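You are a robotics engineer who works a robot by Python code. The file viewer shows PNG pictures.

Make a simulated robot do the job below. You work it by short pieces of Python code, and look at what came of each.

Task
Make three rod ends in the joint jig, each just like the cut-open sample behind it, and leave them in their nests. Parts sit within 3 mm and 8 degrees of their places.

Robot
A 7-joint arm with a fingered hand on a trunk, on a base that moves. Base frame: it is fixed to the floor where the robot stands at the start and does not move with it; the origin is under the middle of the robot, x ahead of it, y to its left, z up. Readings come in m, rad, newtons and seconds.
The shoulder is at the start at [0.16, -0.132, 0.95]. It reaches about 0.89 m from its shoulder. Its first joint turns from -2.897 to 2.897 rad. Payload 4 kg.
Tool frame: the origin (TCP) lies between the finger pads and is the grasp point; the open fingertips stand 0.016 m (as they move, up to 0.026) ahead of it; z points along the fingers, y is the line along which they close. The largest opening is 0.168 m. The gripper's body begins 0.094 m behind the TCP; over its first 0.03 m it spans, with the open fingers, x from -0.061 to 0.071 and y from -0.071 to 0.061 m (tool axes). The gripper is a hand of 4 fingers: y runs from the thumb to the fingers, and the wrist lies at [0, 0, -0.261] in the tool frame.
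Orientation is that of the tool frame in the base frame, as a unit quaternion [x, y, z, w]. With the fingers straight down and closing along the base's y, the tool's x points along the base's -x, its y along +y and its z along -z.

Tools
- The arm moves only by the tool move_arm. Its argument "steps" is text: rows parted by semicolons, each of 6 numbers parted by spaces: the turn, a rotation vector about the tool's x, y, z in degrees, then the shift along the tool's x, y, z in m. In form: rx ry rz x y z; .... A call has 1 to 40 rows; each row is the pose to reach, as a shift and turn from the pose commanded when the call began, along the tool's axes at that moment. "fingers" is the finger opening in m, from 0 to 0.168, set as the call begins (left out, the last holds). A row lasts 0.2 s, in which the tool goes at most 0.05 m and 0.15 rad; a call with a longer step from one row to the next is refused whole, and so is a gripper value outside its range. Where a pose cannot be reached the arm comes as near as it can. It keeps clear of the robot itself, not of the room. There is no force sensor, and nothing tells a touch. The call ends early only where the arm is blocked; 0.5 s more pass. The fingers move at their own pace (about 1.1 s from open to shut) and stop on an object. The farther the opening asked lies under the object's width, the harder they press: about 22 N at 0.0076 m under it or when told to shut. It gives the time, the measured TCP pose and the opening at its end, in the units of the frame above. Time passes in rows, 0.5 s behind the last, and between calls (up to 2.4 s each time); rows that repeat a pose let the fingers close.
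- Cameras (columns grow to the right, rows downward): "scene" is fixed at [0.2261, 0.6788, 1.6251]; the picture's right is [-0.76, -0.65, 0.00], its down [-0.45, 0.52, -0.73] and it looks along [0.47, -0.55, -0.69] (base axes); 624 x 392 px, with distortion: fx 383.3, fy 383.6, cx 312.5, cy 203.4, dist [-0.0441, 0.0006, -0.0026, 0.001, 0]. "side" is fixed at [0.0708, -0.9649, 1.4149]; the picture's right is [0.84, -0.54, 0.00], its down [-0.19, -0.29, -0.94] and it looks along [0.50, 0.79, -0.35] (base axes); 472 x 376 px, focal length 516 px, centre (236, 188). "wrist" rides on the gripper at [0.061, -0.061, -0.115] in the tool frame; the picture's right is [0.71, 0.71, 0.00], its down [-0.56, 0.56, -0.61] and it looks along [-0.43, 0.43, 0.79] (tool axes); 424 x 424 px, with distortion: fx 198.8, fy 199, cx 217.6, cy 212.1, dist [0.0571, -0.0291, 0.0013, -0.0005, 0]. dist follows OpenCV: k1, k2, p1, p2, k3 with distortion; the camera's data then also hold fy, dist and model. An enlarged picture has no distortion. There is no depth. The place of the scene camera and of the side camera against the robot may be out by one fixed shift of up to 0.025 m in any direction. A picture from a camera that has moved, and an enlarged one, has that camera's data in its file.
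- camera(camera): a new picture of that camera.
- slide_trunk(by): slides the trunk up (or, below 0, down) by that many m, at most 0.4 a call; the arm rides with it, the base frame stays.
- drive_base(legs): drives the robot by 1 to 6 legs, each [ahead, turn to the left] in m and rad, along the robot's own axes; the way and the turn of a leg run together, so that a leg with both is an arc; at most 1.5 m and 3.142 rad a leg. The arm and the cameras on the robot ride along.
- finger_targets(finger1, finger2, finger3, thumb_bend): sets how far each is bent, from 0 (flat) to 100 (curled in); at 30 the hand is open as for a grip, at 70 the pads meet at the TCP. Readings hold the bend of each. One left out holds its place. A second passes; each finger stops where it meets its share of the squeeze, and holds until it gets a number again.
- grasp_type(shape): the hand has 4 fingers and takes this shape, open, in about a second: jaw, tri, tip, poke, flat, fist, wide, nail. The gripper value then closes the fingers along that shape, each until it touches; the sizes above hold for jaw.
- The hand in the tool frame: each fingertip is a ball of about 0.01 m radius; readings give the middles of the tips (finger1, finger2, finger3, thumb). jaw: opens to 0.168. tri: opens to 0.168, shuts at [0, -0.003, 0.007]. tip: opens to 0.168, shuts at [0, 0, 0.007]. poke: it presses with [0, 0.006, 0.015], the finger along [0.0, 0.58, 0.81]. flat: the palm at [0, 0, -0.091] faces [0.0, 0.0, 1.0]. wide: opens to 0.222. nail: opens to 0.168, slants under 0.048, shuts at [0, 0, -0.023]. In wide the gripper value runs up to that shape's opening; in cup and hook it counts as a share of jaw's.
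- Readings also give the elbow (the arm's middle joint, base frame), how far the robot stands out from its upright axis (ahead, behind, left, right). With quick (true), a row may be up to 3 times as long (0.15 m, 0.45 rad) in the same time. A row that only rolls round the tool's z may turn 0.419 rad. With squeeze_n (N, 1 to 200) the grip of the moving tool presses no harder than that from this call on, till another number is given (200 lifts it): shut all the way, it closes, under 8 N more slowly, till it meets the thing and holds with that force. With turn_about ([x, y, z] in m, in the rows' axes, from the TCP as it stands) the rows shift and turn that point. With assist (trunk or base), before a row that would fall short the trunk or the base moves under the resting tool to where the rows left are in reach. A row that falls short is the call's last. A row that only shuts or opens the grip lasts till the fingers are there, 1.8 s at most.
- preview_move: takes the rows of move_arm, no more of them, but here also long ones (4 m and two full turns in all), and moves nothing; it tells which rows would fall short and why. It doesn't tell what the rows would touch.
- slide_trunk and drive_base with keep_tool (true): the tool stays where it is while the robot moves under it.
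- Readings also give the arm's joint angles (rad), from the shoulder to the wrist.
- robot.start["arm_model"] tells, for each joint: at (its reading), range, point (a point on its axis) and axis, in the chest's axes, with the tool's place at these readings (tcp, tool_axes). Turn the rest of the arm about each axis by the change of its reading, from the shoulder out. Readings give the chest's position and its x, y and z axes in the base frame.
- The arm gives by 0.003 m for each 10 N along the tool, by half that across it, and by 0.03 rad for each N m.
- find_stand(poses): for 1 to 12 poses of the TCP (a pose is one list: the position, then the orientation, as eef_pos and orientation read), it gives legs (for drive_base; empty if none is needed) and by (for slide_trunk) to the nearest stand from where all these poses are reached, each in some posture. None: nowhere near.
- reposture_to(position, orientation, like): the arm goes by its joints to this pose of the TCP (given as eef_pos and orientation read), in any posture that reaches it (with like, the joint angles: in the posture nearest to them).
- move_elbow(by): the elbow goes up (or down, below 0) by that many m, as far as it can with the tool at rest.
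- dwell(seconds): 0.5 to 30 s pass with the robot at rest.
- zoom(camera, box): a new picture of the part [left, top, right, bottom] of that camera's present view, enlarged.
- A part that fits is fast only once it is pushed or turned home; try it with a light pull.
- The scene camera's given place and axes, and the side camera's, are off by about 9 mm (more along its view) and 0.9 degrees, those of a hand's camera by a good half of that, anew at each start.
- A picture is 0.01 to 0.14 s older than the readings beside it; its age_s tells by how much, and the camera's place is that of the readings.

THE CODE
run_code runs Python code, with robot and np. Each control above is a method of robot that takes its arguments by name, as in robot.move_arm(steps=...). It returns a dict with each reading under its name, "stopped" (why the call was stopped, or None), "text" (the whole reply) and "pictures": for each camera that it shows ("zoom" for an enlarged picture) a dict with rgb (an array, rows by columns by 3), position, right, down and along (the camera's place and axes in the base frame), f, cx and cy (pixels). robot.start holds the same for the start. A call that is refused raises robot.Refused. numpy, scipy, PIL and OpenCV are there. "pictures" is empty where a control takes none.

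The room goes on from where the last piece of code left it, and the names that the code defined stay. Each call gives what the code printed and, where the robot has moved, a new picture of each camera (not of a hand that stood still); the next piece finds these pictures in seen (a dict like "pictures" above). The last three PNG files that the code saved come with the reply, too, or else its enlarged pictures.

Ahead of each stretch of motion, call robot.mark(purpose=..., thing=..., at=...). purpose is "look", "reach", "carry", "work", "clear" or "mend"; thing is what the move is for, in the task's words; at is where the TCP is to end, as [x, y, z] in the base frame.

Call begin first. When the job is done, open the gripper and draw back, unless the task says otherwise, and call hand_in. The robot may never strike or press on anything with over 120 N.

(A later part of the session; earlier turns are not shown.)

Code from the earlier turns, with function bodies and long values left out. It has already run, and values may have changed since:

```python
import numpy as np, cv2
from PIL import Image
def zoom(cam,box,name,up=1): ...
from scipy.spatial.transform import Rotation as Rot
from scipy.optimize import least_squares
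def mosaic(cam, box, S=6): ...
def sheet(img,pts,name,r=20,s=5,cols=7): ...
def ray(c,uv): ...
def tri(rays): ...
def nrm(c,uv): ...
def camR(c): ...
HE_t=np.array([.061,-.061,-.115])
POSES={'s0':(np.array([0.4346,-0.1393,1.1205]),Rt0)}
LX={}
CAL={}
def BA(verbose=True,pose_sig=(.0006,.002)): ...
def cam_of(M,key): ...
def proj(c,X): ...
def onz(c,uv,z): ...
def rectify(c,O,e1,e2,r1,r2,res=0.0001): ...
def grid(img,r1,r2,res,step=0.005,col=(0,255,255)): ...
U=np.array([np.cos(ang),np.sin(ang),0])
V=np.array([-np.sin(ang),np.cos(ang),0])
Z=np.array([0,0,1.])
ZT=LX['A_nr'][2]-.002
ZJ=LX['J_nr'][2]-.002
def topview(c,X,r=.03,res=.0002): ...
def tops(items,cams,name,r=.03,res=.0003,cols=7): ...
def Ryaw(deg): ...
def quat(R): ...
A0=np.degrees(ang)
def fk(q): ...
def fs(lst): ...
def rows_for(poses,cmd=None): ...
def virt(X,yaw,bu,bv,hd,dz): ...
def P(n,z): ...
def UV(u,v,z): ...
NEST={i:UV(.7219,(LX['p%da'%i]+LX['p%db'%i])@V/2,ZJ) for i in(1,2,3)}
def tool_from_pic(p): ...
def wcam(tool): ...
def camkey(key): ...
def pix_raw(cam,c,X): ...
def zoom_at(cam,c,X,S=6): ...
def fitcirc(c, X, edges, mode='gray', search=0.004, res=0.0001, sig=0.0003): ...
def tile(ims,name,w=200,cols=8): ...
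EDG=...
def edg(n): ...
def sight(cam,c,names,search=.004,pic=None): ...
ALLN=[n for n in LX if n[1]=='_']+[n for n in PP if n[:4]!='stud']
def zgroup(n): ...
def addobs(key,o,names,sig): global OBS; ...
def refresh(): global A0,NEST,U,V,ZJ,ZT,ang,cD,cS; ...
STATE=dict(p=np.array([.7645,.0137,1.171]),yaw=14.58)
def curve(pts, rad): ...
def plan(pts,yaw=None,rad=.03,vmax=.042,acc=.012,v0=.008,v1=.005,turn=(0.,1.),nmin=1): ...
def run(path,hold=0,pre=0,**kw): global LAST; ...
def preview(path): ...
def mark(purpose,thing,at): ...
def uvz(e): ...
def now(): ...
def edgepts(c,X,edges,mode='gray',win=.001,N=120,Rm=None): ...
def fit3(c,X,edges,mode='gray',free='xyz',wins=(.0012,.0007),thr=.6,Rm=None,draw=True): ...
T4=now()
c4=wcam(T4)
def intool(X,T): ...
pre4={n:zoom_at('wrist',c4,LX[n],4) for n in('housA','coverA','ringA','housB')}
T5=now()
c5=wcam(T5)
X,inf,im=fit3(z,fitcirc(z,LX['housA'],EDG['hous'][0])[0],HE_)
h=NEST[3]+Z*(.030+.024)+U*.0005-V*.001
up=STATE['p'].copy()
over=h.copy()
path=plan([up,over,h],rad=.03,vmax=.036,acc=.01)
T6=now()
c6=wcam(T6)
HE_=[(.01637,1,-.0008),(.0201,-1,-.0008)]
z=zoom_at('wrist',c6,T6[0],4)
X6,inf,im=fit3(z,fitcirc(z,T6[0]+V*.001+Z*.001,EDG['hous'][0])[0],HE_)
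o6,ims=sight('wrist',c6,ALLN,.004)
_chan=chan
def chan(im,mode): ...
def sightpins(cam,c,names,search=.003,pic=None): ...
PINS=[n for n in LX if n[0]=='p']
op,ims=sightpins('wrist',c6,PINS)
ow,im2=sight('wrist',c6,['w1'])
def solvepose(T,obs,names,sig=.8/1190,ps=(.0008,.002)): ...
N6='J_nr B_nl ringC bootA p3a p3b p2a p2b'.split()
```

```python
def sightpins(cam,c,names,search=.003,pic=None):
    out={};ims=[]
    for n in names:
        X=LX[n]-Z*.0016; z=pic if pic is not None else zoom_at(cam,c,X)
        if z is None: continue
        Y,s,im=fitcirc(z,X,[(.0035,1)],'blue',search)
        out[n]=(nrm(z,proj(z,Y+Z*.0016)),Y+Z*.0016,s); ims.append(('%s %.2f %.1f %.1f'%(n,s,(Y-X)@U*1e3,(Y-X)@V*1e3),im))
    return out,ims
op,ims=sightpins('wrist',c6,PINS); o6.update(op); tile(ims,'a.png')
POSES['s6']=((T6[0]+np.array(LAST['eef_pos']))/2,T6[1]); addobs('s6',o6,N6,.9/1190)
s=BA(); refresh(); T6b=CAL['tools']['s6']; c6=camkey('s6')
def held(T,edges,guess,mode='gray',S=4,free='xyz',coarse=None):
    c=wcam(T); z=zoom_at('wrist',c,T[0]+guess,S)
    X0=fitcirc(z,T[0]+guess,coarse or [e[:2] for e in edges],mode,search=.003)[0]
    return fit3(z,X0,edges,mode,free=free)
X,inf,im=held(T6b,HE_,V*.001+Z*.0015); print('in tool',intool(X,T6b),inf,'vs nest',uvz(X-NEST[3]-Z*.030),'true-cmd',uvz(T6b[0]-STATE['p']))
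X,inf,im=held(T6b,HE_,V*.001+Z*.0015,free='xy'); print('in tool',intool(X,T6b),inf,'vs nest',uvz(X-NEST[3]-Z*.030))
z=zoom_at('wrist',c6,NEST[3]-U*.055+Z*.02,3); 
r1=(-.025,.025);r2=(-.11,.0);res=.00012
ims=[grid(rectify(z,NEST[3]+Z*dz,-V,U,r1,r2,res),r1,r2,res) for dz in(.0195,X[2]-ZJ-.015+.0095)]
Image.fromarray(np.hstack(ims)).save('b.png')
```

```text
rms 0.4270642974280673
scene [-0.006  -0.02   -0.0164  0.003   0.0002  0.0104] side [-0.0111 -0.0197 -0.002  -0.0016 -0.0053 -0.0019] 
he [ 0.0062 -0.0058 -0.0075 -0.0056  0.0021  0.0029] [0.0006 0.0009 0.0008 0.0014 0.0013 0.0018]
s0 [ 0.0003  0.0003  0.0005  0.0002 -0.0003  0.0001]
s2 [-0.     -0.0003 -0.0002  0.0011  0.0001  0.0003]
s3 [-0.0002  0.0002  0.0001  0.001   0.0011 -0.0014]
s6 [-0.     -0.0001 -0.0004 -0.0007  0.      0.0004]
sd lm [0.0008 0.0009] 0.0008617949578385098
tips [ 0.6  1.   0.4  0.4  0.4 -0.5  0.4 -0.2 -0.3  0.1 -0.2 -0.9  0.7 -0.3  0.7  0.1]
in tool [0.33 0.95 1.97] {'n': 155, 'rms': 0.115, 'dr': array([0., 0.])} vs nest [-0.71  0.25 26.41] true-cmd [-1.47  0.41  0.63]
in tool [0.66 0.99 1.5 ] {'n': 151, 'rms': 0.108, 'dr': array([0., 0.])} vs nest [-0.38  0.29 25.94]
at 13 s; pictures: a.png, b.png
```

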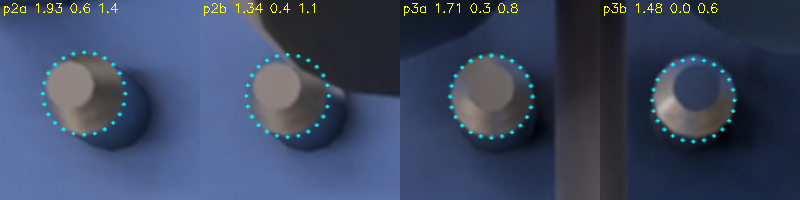

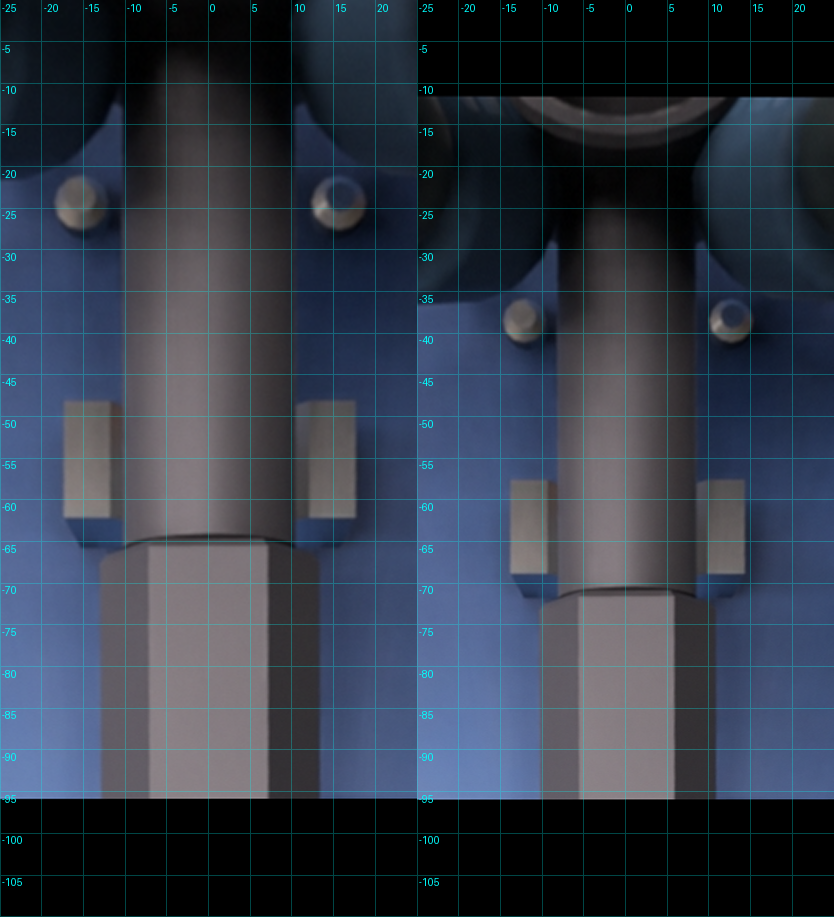

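```python
tgt=STATE['p']+U*.0005-V*.0003-Z*.0262
run(plan([tgt],vmax=.008,acc=.004,v0=.005,v1=.003))
T7=now(); c7=wcam(T7)
o7,ims=sight('wrist',c7,['J_nr','B_nl','ringC','bootA','w1'],.003); op,im2=sightpins('wrist',c7,PINS); o7.update(op); tile(ims+im2,'a.png')
good=[n for n in o7 if o7[n][2]>1.0 and n!='w1']
T7b=solvepose(T7,o7,good)
X,inf,im=held(T7b,HE_,V*.001+Z*.0015); print('in tool',intool(X,T7b),inf,'vs nest',uvz(X-NEST[3]-Z*.030))
zoom('side',[205,190,275,245],'c.png',2);
```

```text
t 15.1 rows 4 stopped None | err uvz mm [-1.4  0.7  0.4] rot [-0.15 -0.07  0.19] grip 0.0383 bend [63.0, 63.0, 63.0, 61.0]
   tips [[25.8, -0.1, 4.8], [0.3, 25.4, 5.0], [-25.5, 0.6, 5.4], [0.2, -26.0, 4.7]] q [1.058, -1.084, 0.01, 2.407, 0.002, 0.723, -0.635] trunk [-0.565, 0.025]
reading-cmd [-1.26  0.01  1.83] rot uvz [-0.05 -0.13  0.2 ]
pose fit: res {'J_nr': 0.6, 'B_nl': 0.4, 'ringC': 0.3, 'bootA': 0.7, 'p2a': 0.5, 'p2b': 0.3} true-cmd [-1.22  0.48  0.49] drot [-0.07  0.   -0.07]
in tool [0.92 0.81 1.71] {'n': 183, 'rms': 0.088, 'dr': array([0., 0.])} vs nest [ 0.63 -0.12 -0.19]
c.png (376, 472, 3) {'f': 3482.9, 'cx': 209.0, 'cy': -10.9}
at 15 s; pictures: scene, wrist, side, a.png, c.png
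```

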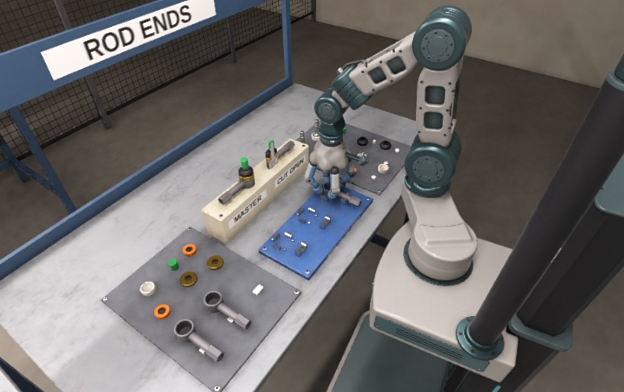

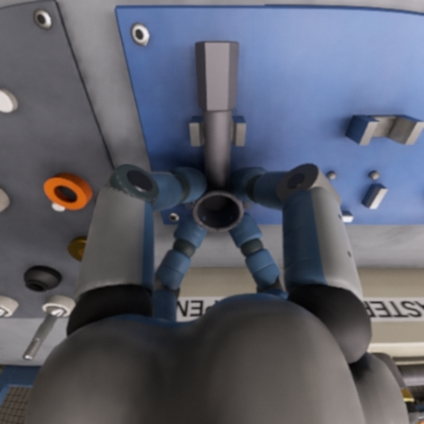

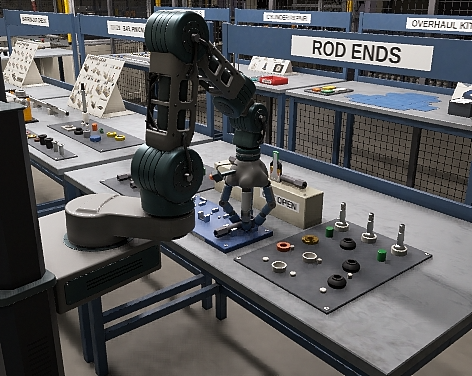

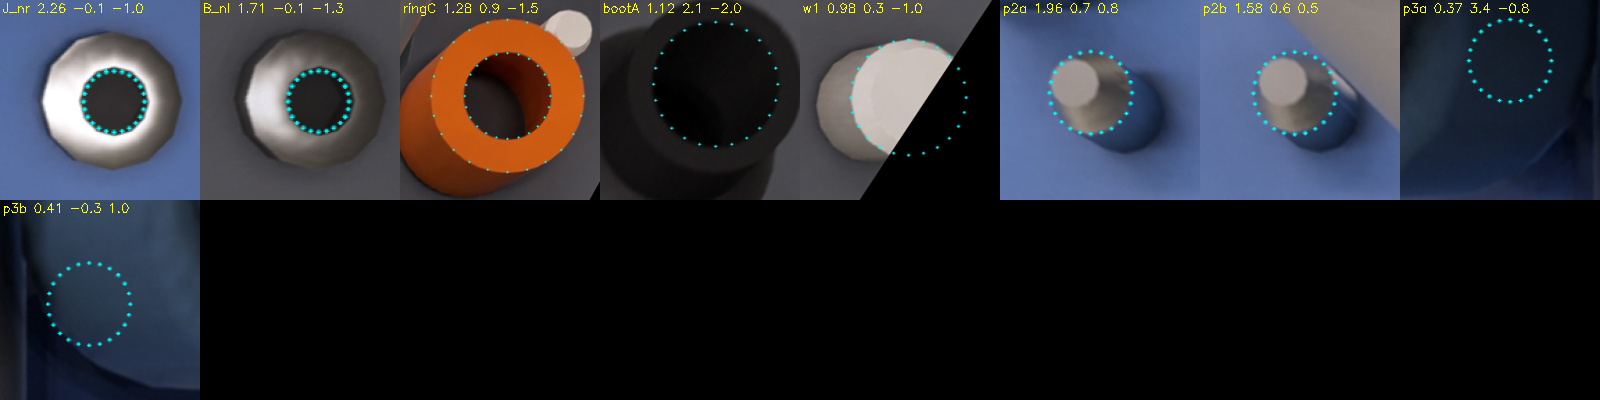

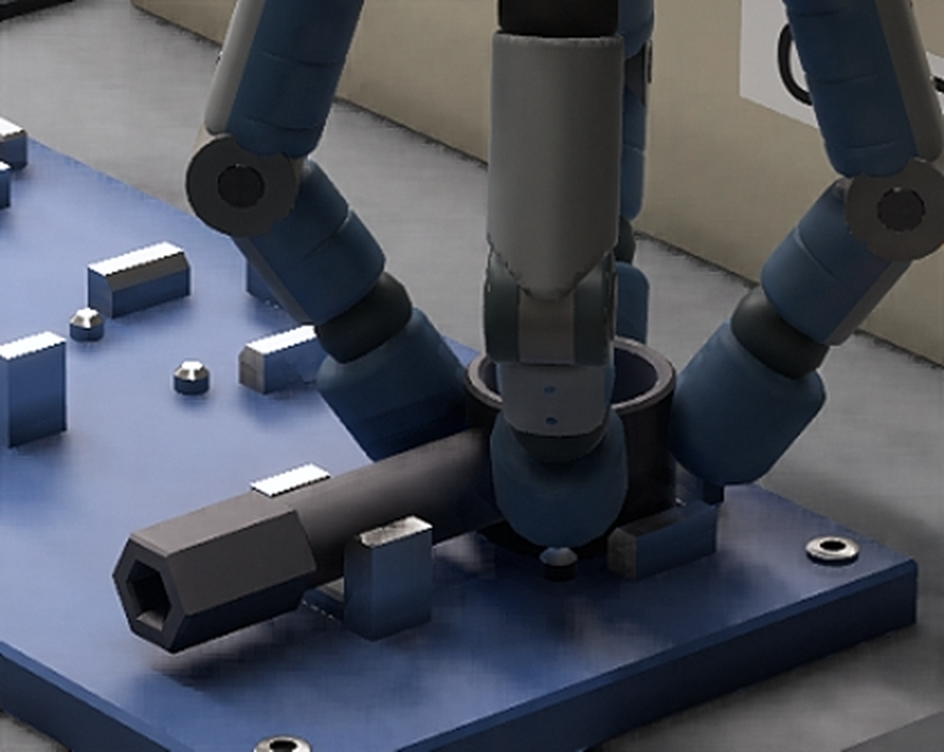

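```python
POSES['s7']=((T7[0]+np.array(LAST['eef_pos']))/2,T7[1]); addobs('s7',o7,good,.9/1190)
GC=Ryaw(A0-45).T@(U*.0005+V*.001); BIAS=np.array([-.0013,.0005,.0003])
def cmd_for(X,yaw): return np.asarray(X)-(U*BIAS[0]+V*BIAS[1]+Z*BIAS[2])-Ryaw(yaw)@GC
def release(thing,width,rise,pre=2,**kw):
    top=STATE['p']+Z*rise; mark('clear',thing,top)
    return run(plan([top],vmax=.025,acc=.01,v0=.004,v1=.012),pre=pre,fingers=width,**kw)
def reach(thing,X,yaw,zc,width,rad=.04,via=None,turn=(0,.75),**kw):
    t=cmd_for(X,yaw); pts=[]
    if STATE['p'][2]<zc-.02: pts.append(np.r_[STATE['p'][:2],zc])
    pts+=(via or [])+[np.r_[t[:2],zc],t]
    path=plan(pts,yaw,rad=rad,turn=turn,v0=.012,v1=.003,acc=.010); pv=preview(path)
    assert pv.startswith('every row'),pv
    mark('reach',thing,t); return run(path,fingers=width,**kw)
release('rod end housing',.056,.045)
reach('rod end housing',P('housB',ZT+.030),A0-45,ZT+.095,.056,rad=.04)
T8=now(); X,inf,im=held(T8,HE_,V*.001); print('in tool',intool(X,T8),inf)
zoom('scene',[300,165,380,225],'c.png',2);
```

```text
t 17.3 rows 6 stopped None | err uvz mm [ 0.6 -1.6  0.2] rot [-0.18 -0.18  0.19] grip 0.0559 bend [57.0, 57.0, 57.0, 56.0]
   tips [[36.9, -0.5, 7.6], [-0.5, 36.3, 6.5], [-37.0, 0.0, 6.9], [0.6, -37.2, 7.0]] q [1.058, -1.08, -0.106, 2.344, 0.003, 0.901, -0.641] trunk [-0.565, 0.025]
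t 20.8 rows 15 stopped None | err uvz mm [-1.4 -0.3  0.7] rot [-0.15 -0.07  0.24] grip 0.0559 bend [57.0, 57.0, 57.0, 56.0]
   tips [[36.9, -0.5, 7.6], [-0.5, 36.3, 6.5], [-37.0, 0.0, 6.9], [0.6, -37.2, 7.0]] q [0.183, -1.115, 0.55, 1.658, 0.003, 0.935, 0.269] trunk [-0.565, 0.025]
reading-cmd [-0.86 -0.77  0.22] rot uvz [-0.05 -0.05  0.15]
in tool [ 1.34  0.4  -0.12] {'n': 213, 'rms': 0.06, 'dr': array([0., 0.])}
c.png (388, 624, 3) {'f': 2481.8, 'cx': 133.5, 'cy': 248.3}
at 21 s; pictures: scene, wrist, side, c.png
```

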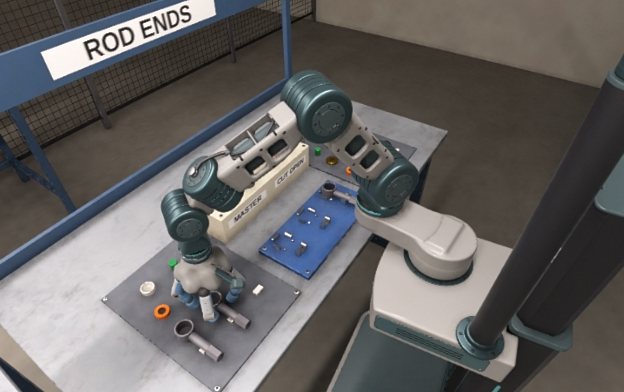

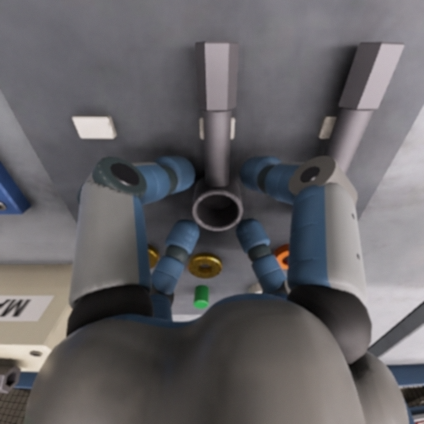

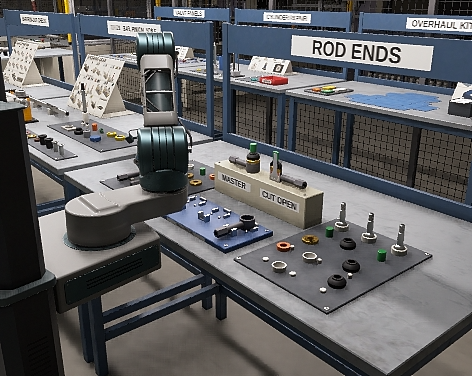

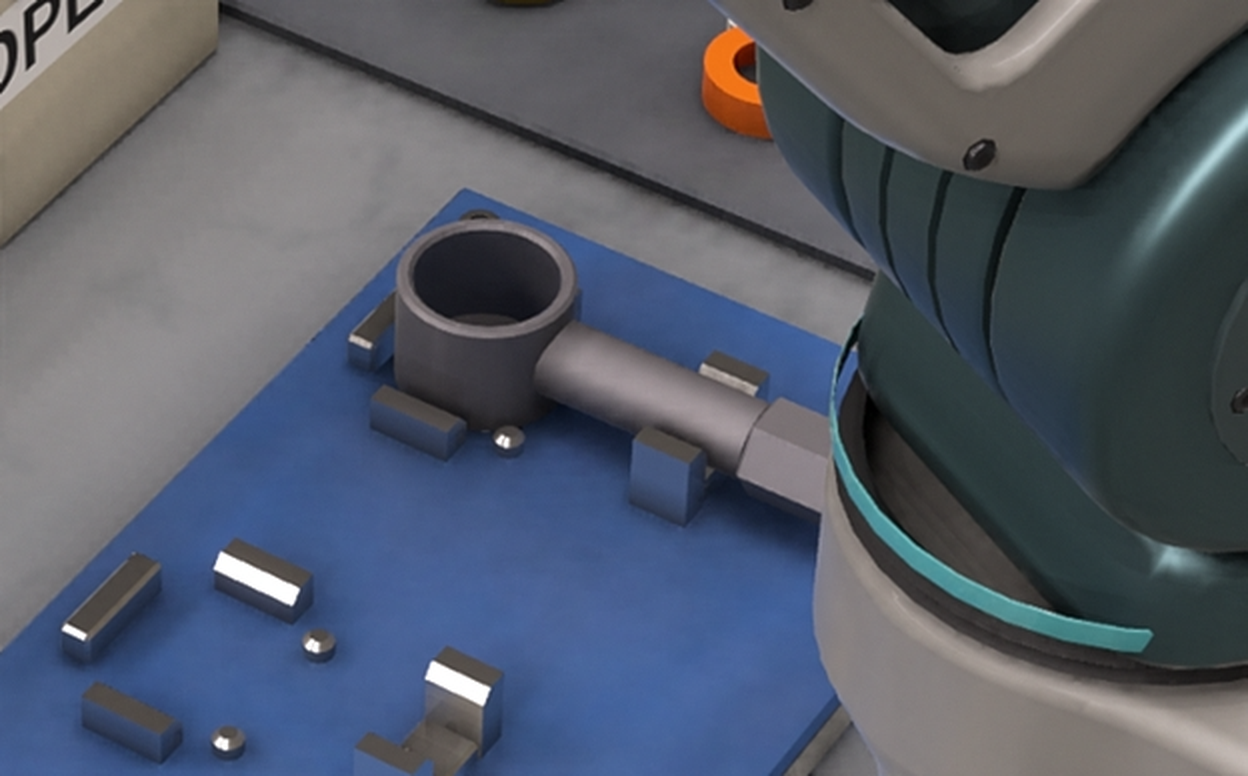

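```python
def grip(width,**kw): return run([(STATE['p'],STATE['yaw'])],fingers=width,**kw)
def carry(thing,X,yaw,zc,final,rad=.03,via=None,turn=(.1,.85),vmax=.038,**kw):
    t=cmd_for(X,yaw)
    pts=[np.r_[STATE['p'][:2],zc]]+(via or [])+[np.r_[t[:2],zc],t]
    if zc-t[2]<1e-3: pts=pts[:-2]+[t]
    path=plan(pts,yaw,rad=rad,turn=turn,vmax=vmax,acc=.01,v0=.006,v1=.003); pv=preview(path)
    assert pv.startswith('every row'),pv
    mark('carry',thing,final); return run(path,**kw)
GONE={'housA','housB'}
def locate(extra=(),show='a.png',thr=1.0,key=None):
    T=now(); c=wcam(T); T=((T[0]+np.array(LAST['eef_pos']))/2,T[1]); c=wcam(T)
    names=[n for n in LX if (n[1]=='_' or n[:4] in('ring','boot','cove','seat')) and n not in GONE]
    o,ims=sight('wrist',c,names,.003); op,im2=sightpins('wrist',c,PINS); o.update(op); ims+=im2
    good=[n for n in o if o[n][2]>(thr if n[0] not in 'AJBSp' else 1.3)]
    Tb=solvepose(T,o,good)
    if show and good: tile([i for i in ims if i[0].split()[0] in good],show,150,10)
    if key: POSES[key]=T; addobs(key,o,good,.9/1190)
    return Tb
grip(.028)
carry('rod end housing',NEST[2]+Z*.054,A0-45,ZJ+.085,NEST[2]+Z*.03)
Tb=locate(key='s9')
X,inf,im=held(Tb,HE_,V*.001+Z*.001); print('in tool',intool(X,Tb),inf,'vs nest',uvz(X-NEST[2]-Z*.030))
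def forkview(Tb,i,X):
    z=zoom_at('wrist',wcam(Tb),NEST[i]-U*.055+Z*.02,3); r1=(-.025,.025);r2=(-.10,-.01);res=.00014
    Image.fromarray(np.hstack([grid(rectify(z,NEST[i]+Z*dz,-V,U,r1,r2,res),r1,r2,res) for dz in(.0195,X[2]-ZJ-.015+.0095)])).save('b.png')
forkview(Tb,2,X)
```

```text
t 22.4 rows 1 stopped None | err uvz mm [-2.  -0.6  0.7] rot [-0.18 -0.18  0.24] grip 0.0382 bend [63.0, 62.0, 62.0, 61.0]
   tips [[25.6, -0.2, 5.9], [0.1, 26.5, 6.0], [-26.1, -0.1, 6.7], [-0.2, -25.1, 4.4]] q [0.185, -1.119, 0.546, 1.662, 0.005, 0.934, 0.269] trunk [-0.565, 0.025]
t 25.6 rows 14 stopped None | err uvz mm [-1.2  0.3 -0.8] rot [-0.07 -0.22  0.24] grip 0.0382 bend [63.0, 62.0, 62.0, 61.0]
   tips [[25.6, -0.2, 5.9], [0.1, 26.5, 6.0], [-26.1, -0.1, 6.7], [-0.2, -25.1, 4.4]] q [0.824, -1.199, -0.058, 2.379, 0.003, 0.817, -0.288] trunk [-0.565, 0.025]
reading-cmd [ 0.21  0.05 -0.28] rot uvz [ 0.01 -0.24  0.13]
pose fit: res {'J_fl': 0.2, 'S_l': 0.9, 'ringA': 0.9, 'p1a': 1.8, 'p1b': 0.7, 'p2a': 0.8, 'p2b': 0.4, 'p3a': 1.1} true-cmd [-1.07  0.55 -1.25] drot [ 0.01 -0.05  0.05]
in tool [1.2  0.82 1.61] {'n': 164, 'rms': 0.11, 'dr': array([0., 0.])} vs nest [ 0.94 -0.13 24.06]
at 26 s; pictures: scene, wrist, side, a.png, b.png
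```

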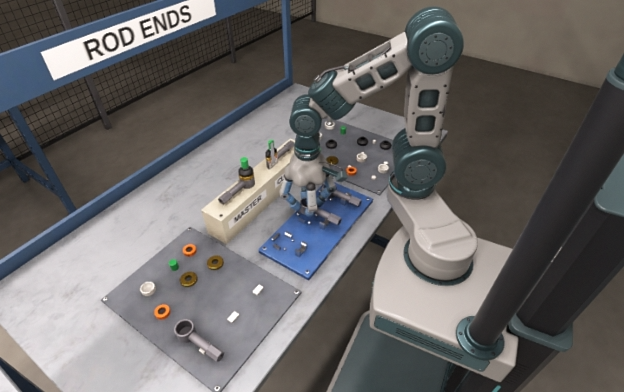

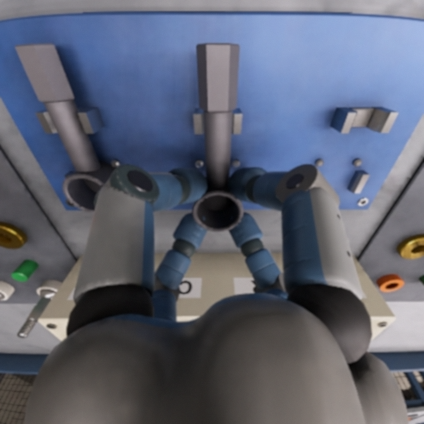

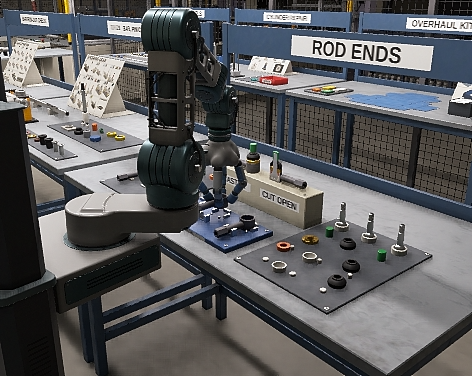

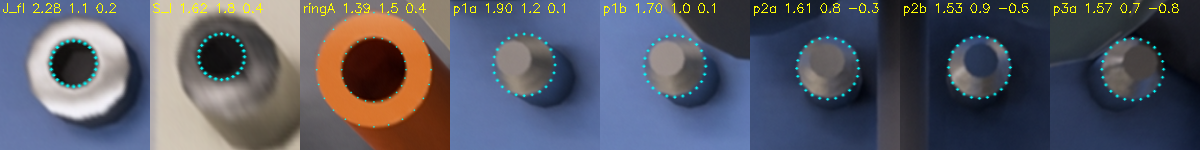

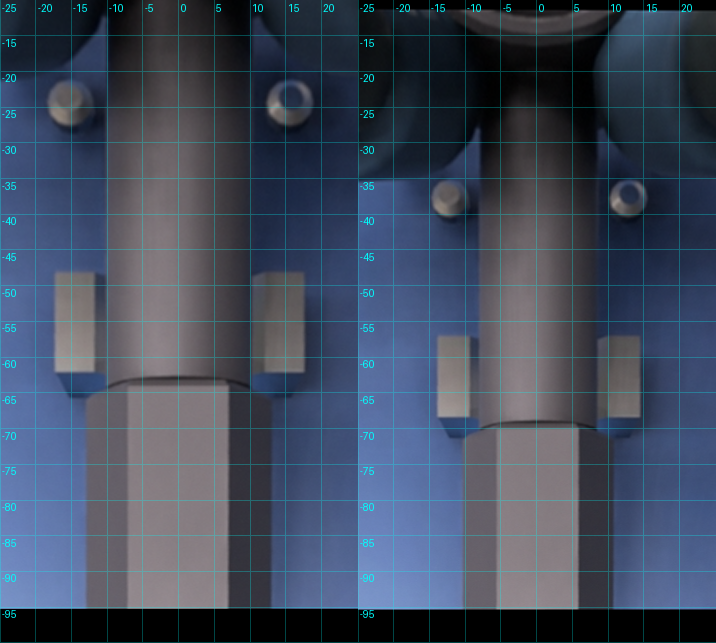

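```python
def lower(d,vmax=.008,**kw): return run(plan([STATE['p']+d],vmax=vmax,acc=.004,v0=.005,v1=.003),**kw)
lower(-U*.001-Z*.0243)
Tb=locate(key='s10')
X,inf,im=held(Tb,HE_,V*.001+Z*.001); print('in tool',intool(X,Tb),inf,'vs nest',uvz(X-NEST[2]-Z*.030))
```

```text
t 27.6 rows 4 stopped None | err uvz mm [-2.   0.7  0.6] rot [-0.18 -0.18  0.24] grip 0.0382 bend [63.0, 62.0, 62.0, 61.0]
   tips [[25.6, -0.2, 5.9], [0.1, 26.5, 6.0], [-26.7, 0.7, 4.8], [-0.2, -25.1, 4.4]] q [0.817, -1.192, 0.005, 2.414, 0.003, 0.721, -0.288] trunk [-0.565, 0.025]
reading-cmd [-0.13  1.01 -0.37] rot uvz [-0.01 -0.11  0.16]
pose fit: res {'J_fl': 0.8, 'S_l': 0.9, 'ringA': 0.8, 'p1a': 1.7, 'p1b': 0.6, 'p3a': 1.0} true-cmd [-0.75  1.02 -0.93] drot [ 0.03 -0.13 -0.01]
in tool [1.51 0.74 1.41] {'n': 172, 'rms': 0.087, 'dr': array([0., 0.])} vs nest [ 0.56  0.26 -0.12]
at 28 s; pictures: scene, wrist, side, a.png
```

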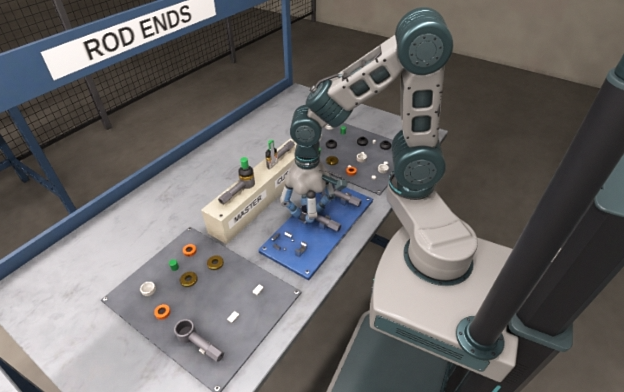

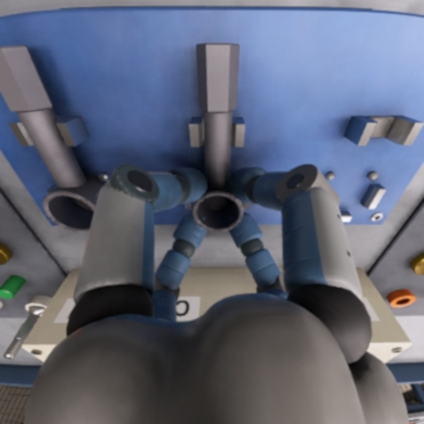

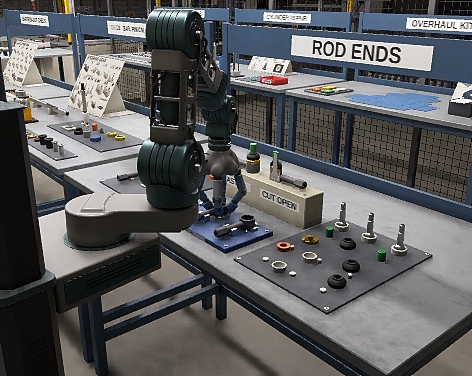

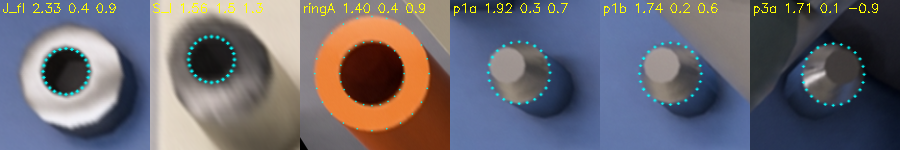

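```python
GC=Ryaw(A0-45).T@(U*.001+V*.0009)
release('rod end housing',.056,.045)
reach('rod end housing',P('housC',ZT+.030),A0-45,ZT+.095,.056,rad=.04)
T8=now(); X,inf,im=held(T8,HE_,V*.001); e=intool(X,T8); print('in tool',e,inf)
assert np.hypot(e[0]-1,e[1]-1)<2.5
grip(.028); GONE.add('housC')
carry('rod end housing',NEST[1]+Z*.054,A0-45,ZJ+.085,NEST[1]+Z*.03)
Tb=locate(key='s11')
X,inf,im=held(Tb,HE_,V*.001+Z*.001); print('in tool',intool(X,Tb),inf,'vs nest',uvz(X-NEST[1]-Z*.030))
forkview(Tb,1,X)
```

```text
t 29.9 rows 6 stopped None | err uvz mm [-2.1 -0.6 -2.2] rot [-0.15 -0.07  0.24] grip 0.055 bend [57.0, 56.0, 57.0, 57.0]
   tips [[36.7, 0.5, 7.3], [0.2, 37.7, 7.3], [-36.3, -1.1, 7.4], [0.4, -36.6, 5.7]] q [0.819, -1.192, -0.115, 2.356, 0.003, 0.901, -0.29] trunk [-0.565, 0.025]
t 33.4 rows 15 stopped None | err uvz mm [-0.  -0.8 -0.3] rot [-0.15 -0.07  0.24] grip 0.055 bend [57.0, 56.0, 57.0, 57.0]
   tips [[36.7, 0.5, 7.3], [0.2, 37.7, 7.3], [-36.3, -1.1, 7.4], [0.4, -36.6, 5.7]] q [-0.023, -0.956, 0.716, 1.372, 0.003, 1.056, 0.316] trunk [-0.565, 0.025]
reading-cmd [ 1.08 -0.16  0.98] rot uvz [-0.18 -0.22  0.21]
in tool [ 0.12  0.3  -1.26] {'n': 215, 'rms': 0.063, 'dr': array([0., 0.])}
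t 34.9 rows 1 stopped None | err uvz mm [-0.3 -0.4 -0.8] rot [-0.07 -0.22  0.24] grip 0.0381 bend [62.0, 63.0, 63.0, 61.0]
   tips [[25.8, -0.5, 6.2], [1.0, 24.5, 5.8], [-25.3, 0.0, 6.0], [0.1, -27.0, 6.0]] q [-0.023, -0.956, 0.716, 1.374, 0.003, 1.054, 0.316] trunk [-0.565, 0.025]
t 38.2 rows 14 stopped None | err uvz mm [-0.9  0.3  0.7] rot [-0.07 -0.22  0.24] grip 0.0289 bend [63.0, 64.0, 63.0, 63.0]
   tips [[22.8, 0.2, 6.7], [0.4, 22.7, 6.0], [-24.5, -0.3, 7.4], [-0.5, -23.1, 6.1]] q [0.586, -1.239, 0.042, 2.26, 0.002, 0.841, -0.01] trunk [-0.565, 0.025]
reading-cmd [-1.48  0.98  1.37] rot uvz [-0.05 -0.07  0.16]
pose fit: res {'A_nr': 1.3, 'J_nl': 1.3, 'seatA': 1.2, 'coverB': 1.0, 'p1a': 1.7, 'p1b': 0.7, 'p2a': 1.4} true-cmd [-1.38  0.64  0.61] drot [ 0.06 -0.06  0.01]
in tool [-0.67  3.65 -3.55] {'n': 26, 'rms': 0.118, 'dr': array([0., 0.])} vs nest [-1.74  2.9  20.77]
at 38 s; pictures: scene, wrist, side, a.png, b.png
```

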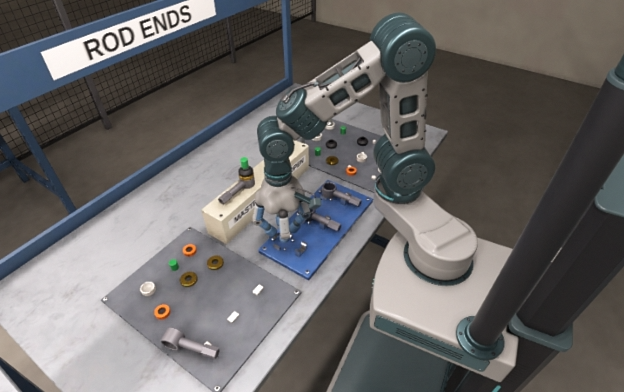

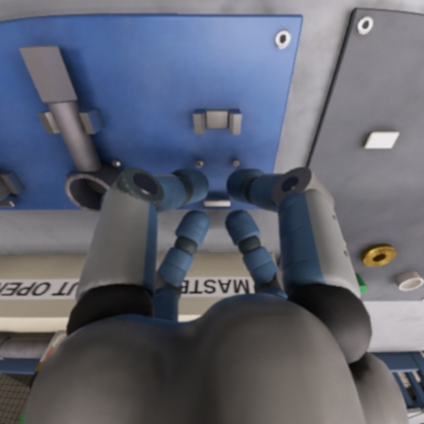

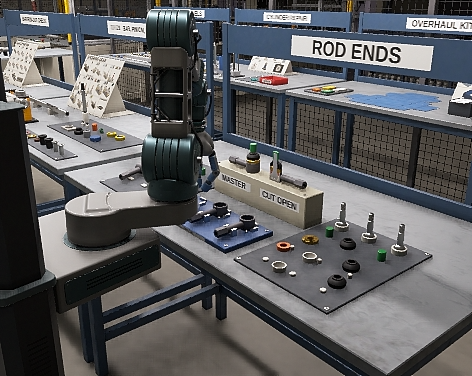

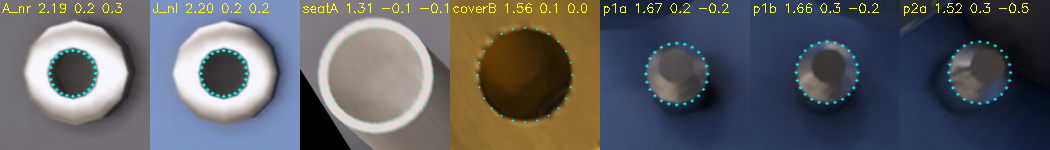

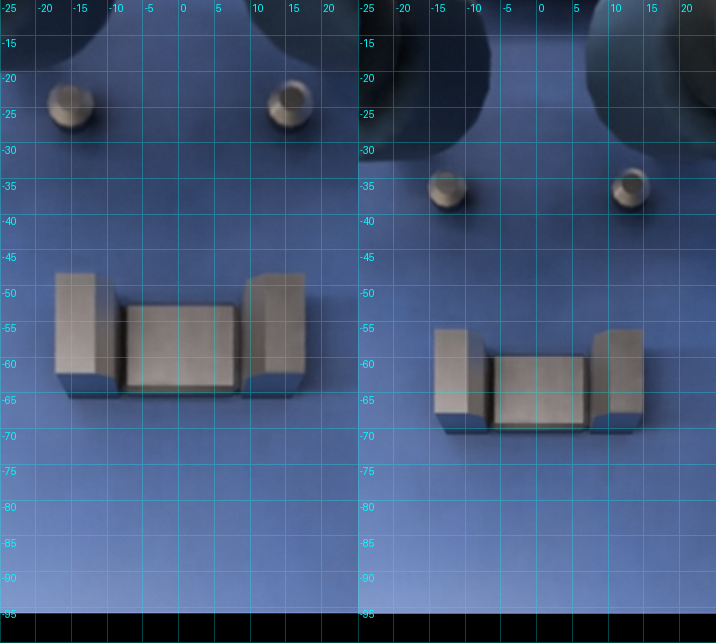

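```python
MS2=mosaic('scene',[130,280,250,380]); Image.fromarray(MS2['rgb']).resize((1440,1200),Image.LANCZOS).save('a.png')
MD2=mosaic('side',[90,155,170,220]); Image.fromarray(MD2['rgb']).resize((960,780),Image.LANCZOS).save('b.png')
```

```text
at 38 s; pictures: a.png, b.png
```

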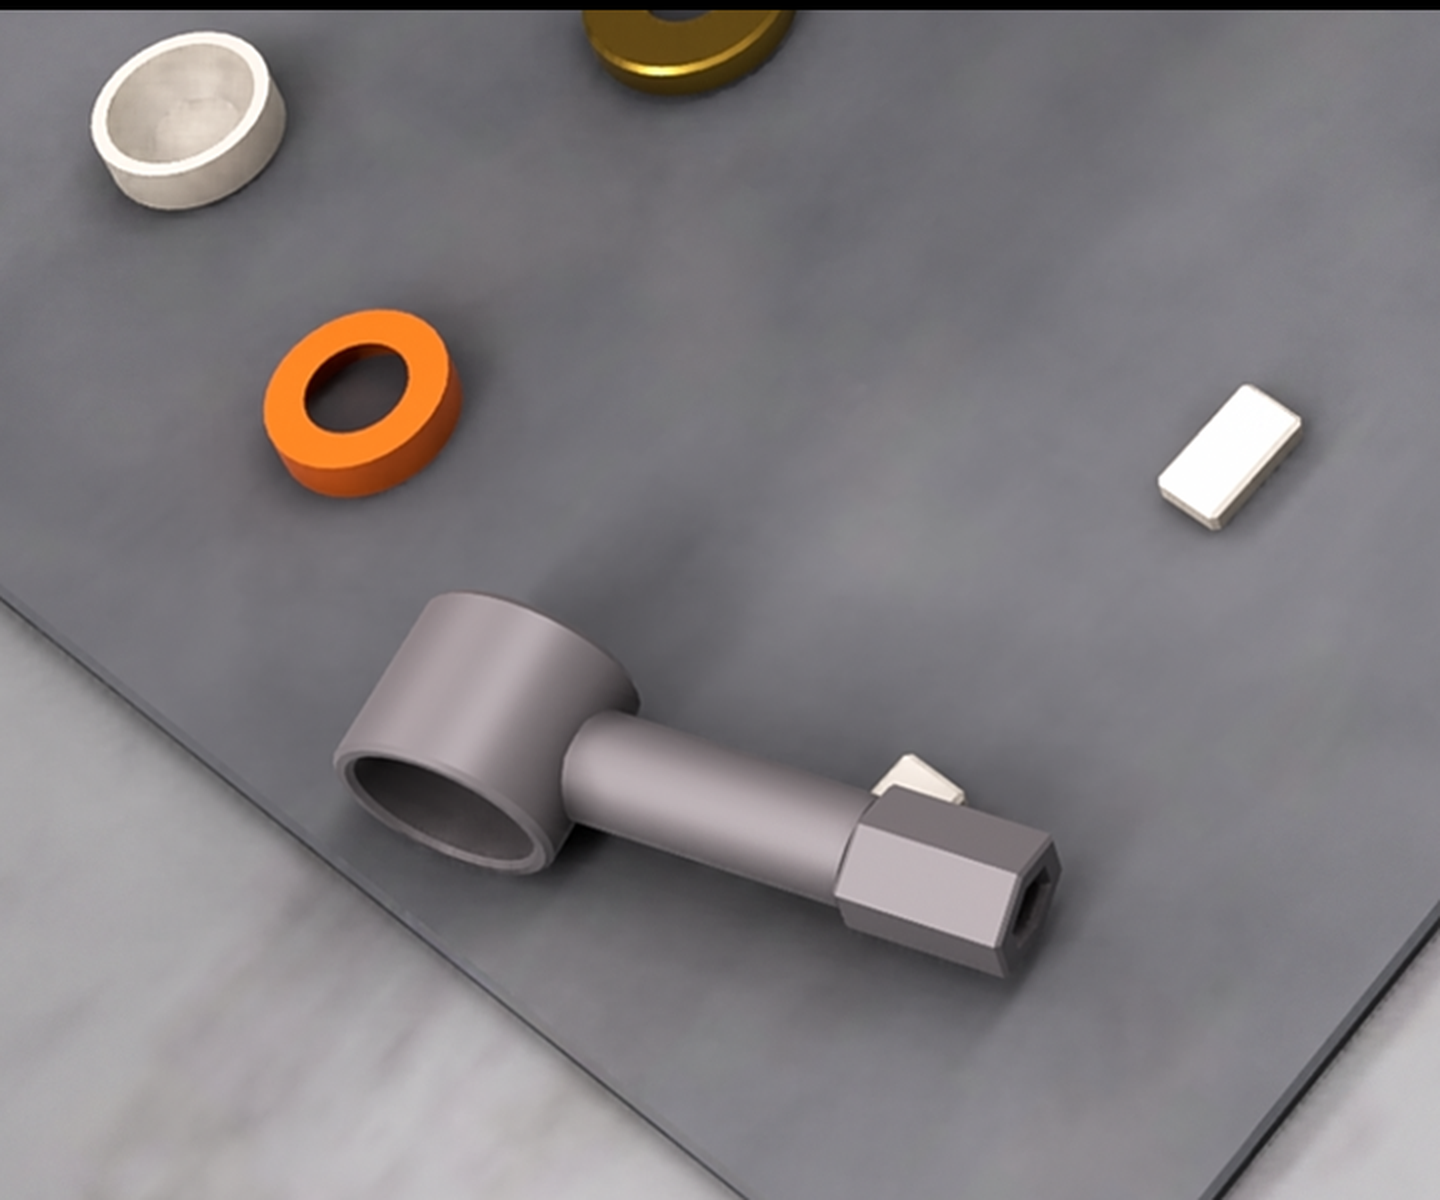

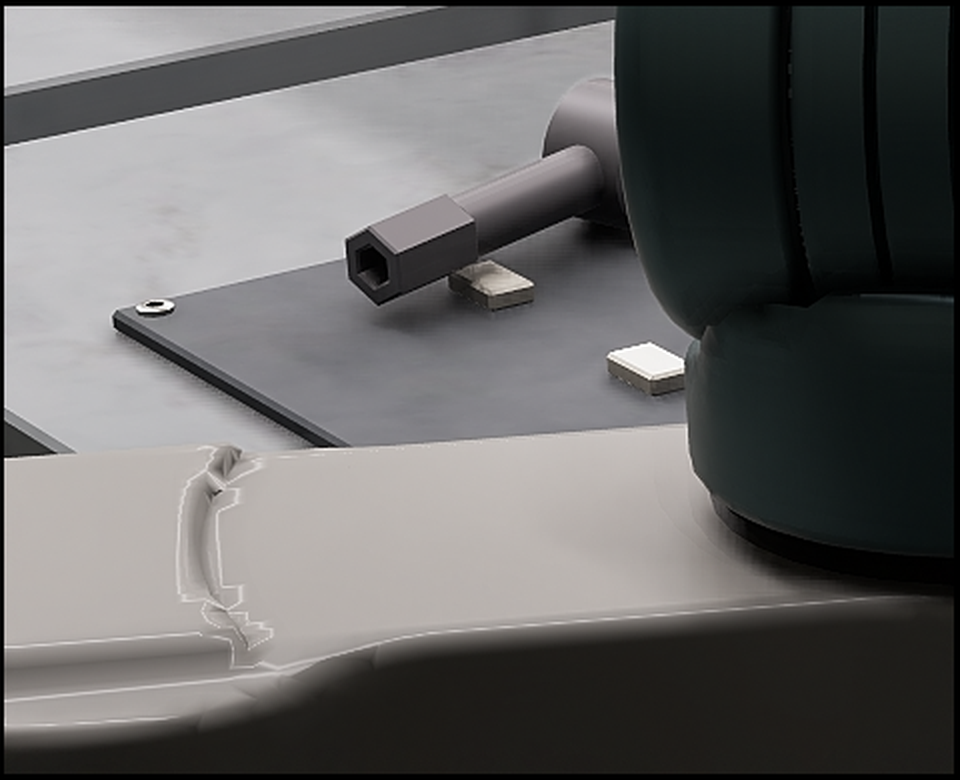

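```python
s=BA(verbose=False); refresh(); print(CAL['he'][0]-HE_t)
m2=cam_of(MS2,'scene'); d2=cam_of(MD2,'side')
hexend=tri([ray(m2,(1034/2,912/2)),ray(d2,(372/2,268/2))]); print('hex end',uvz(hexend[0]-Z*ZT),hexend[1])
rim=onz(m2,(445/2,811/2),ZT+.020); print('rim',uvz(rim-Z*ZT))
def frame(yaw,pitch,roll):
    # x: from hex to cup, z: bore axis
    return Rot.from_euler('ZYX',[A0+yaw,-pitch,roll],degrees=True).as_matrix()
def hres(x):
    C=UV(x[0],x[1],ZT+.020); R=frame(x[2],x[3],-90)
    return np.r_[proj(m2,C+R@[0,0,.015])-np.array([445,811])/2,proj(m2,C+R@[-.1,0,0])-np.array([1034,912])/2,proj(d2,C+R@[-.1,0,0])-np.array([372,268])/2]
s=least_squares(hres,[.74,.47,20,2]); print(s.x,hres(s.x)); HC=UV(s.x[0],s.x[1],ZT+.02); HR=frame(s.x[2],s.x[3],-90)
im=m2['rgb'].copy()
for zz,rr in((.015,.0192),(.015,.0173),(-.0142,.02)):
    for a in np.radians(np.arange(0,360,10)):
        p=proj(m2,HC+HR@[rr*np.cos(a),rr*np.sin(a),zz]); cv2.circle(im,(int(p[0]*16),int(p[1]*16)),12,(0,255,255),-1,cv2.LINE_AA,4)
for xx in(-.07,-.099):
    for a in np.radians(np.arange(0,360,60)):
        p=proj(m2,HC+HR@[xx,.012*np.cos(a),.012*np.sin(a)]); cv2.circle(im,(int(p[0]*16),int(p[1]*16)),20,(255,0,0),-1,cv2.LINE_AA,4)
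Image.fromarray(im).resize((1440,1200),Image.LANCZOS).save('a.png')
oo,_=sight('scene',m2,['seatA','ringB'],.003,m2); print({n:uvz(oo[n][1]-LX[n]) for n in oo})
```

```text
[ 0.0063 -0.006  -0.0073]
hex end [651.01 448.31  15.52] [np.float64(0.0003866897312900961), np.float64(0.00038668973129012737)]
rim [741.91 491.36  20.  ]
[ 0.7464  0.477  16.7083  2.5727] [-0.4636 -0.2051  0.024  -0.5279 -1.1167  0.5215]
{'seatA': array([-0.05,  0.04,  0.  ]), 'ringB': array([-0.03, -0.06,  0.  ])}
at 38 s; pictures: a.png
```

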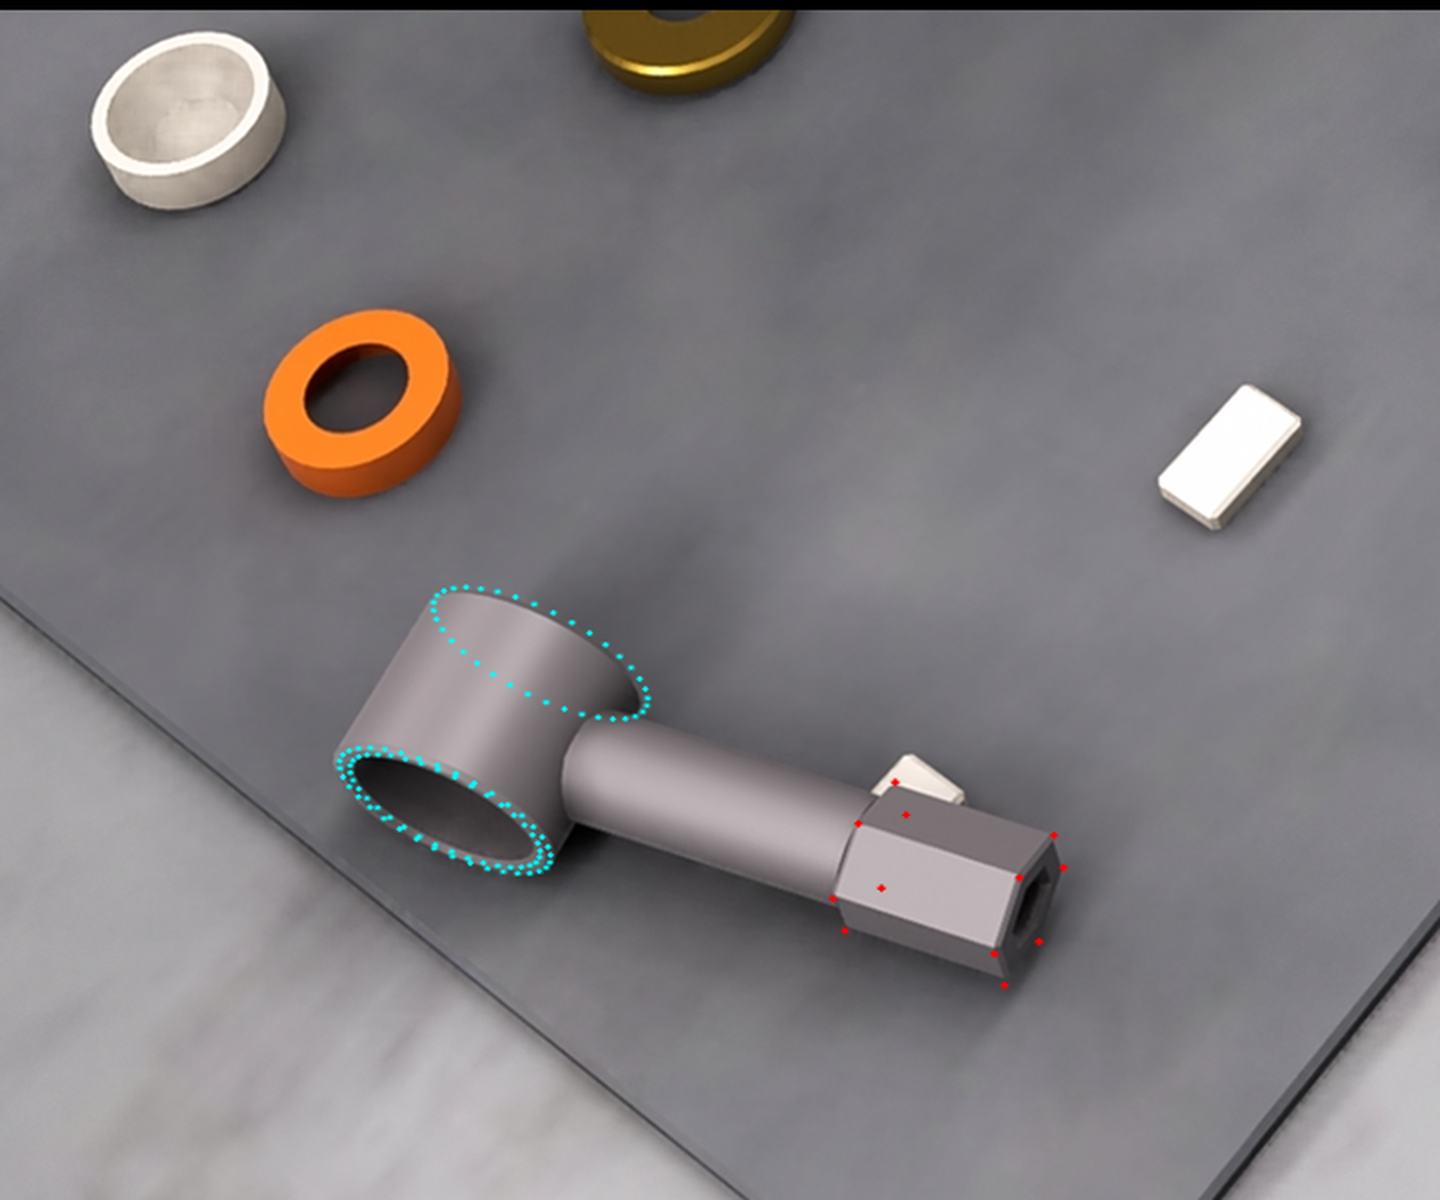

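```python
n_=HR[:,2].copy(); n_[2]=0; n_/=np.linalg.norm(n_)
yawP=A0+16.7-90; Rp=Ryaw(yawP); print(Rp[:,0]@n_)
piv=HC-n_*.0142; piv[2]=ZT
tipoff=Rp@np.array([.070,0,.007])
def tcp_for_tip(b): return cmd_for(b-tipoff,yawP)
b0=piv+n_*.046+Z*.034
t0=tcp_for_tip(b0)
path=plan([np.r_[STATE['p'][:2],ZT+.10],np.r_[t0[:2],ZT+.10],t0],yawP,rad=.04,turn=(0,.7),v0=.008,v1=.003,acc=.01); print(preview(path))
mark('mend','rod end housing',t0)
run(path,fingers=.12)
T=now(); zoom('wrist',[230,60,424,260],'a.png',2); zoom('scene',[140,290,240,370],'b.png',2);
```

```text
0.999999989587677
every row is in reach
t 41.2 rows 13 stopped None | err uvz mm [-2.  -0.1  0.2] rot [0.   0.   0.09] grip 0.1193 bend [42.0, 42.0, 41.0, 42.0]
   tips [[68.6, 0.1, 7.5], [0.5, 69.6, 7.1], [-70.2, 0.2, 7.5], [-0.1, -68.9, 7.5]] q [-0.051, -0.887, 0.674, 1.403, 0.002, 1.066, 0.77] trunk [-0.565, 0.025]
reading-cmd [-0.9  -2.15  1.48] rot uvz [-0.17 -0.09  0.08]
a.png (424, 424, 3) {'f': 425.5, 'cx': -19.4, 'cy': 321.8}
b.png (388, 624, 3) {'f': 1786.0, 'cx': 892.7, 'cy': -405.9}
at 41 s; pictures: scene, wrist, side, a.png, b.png
```

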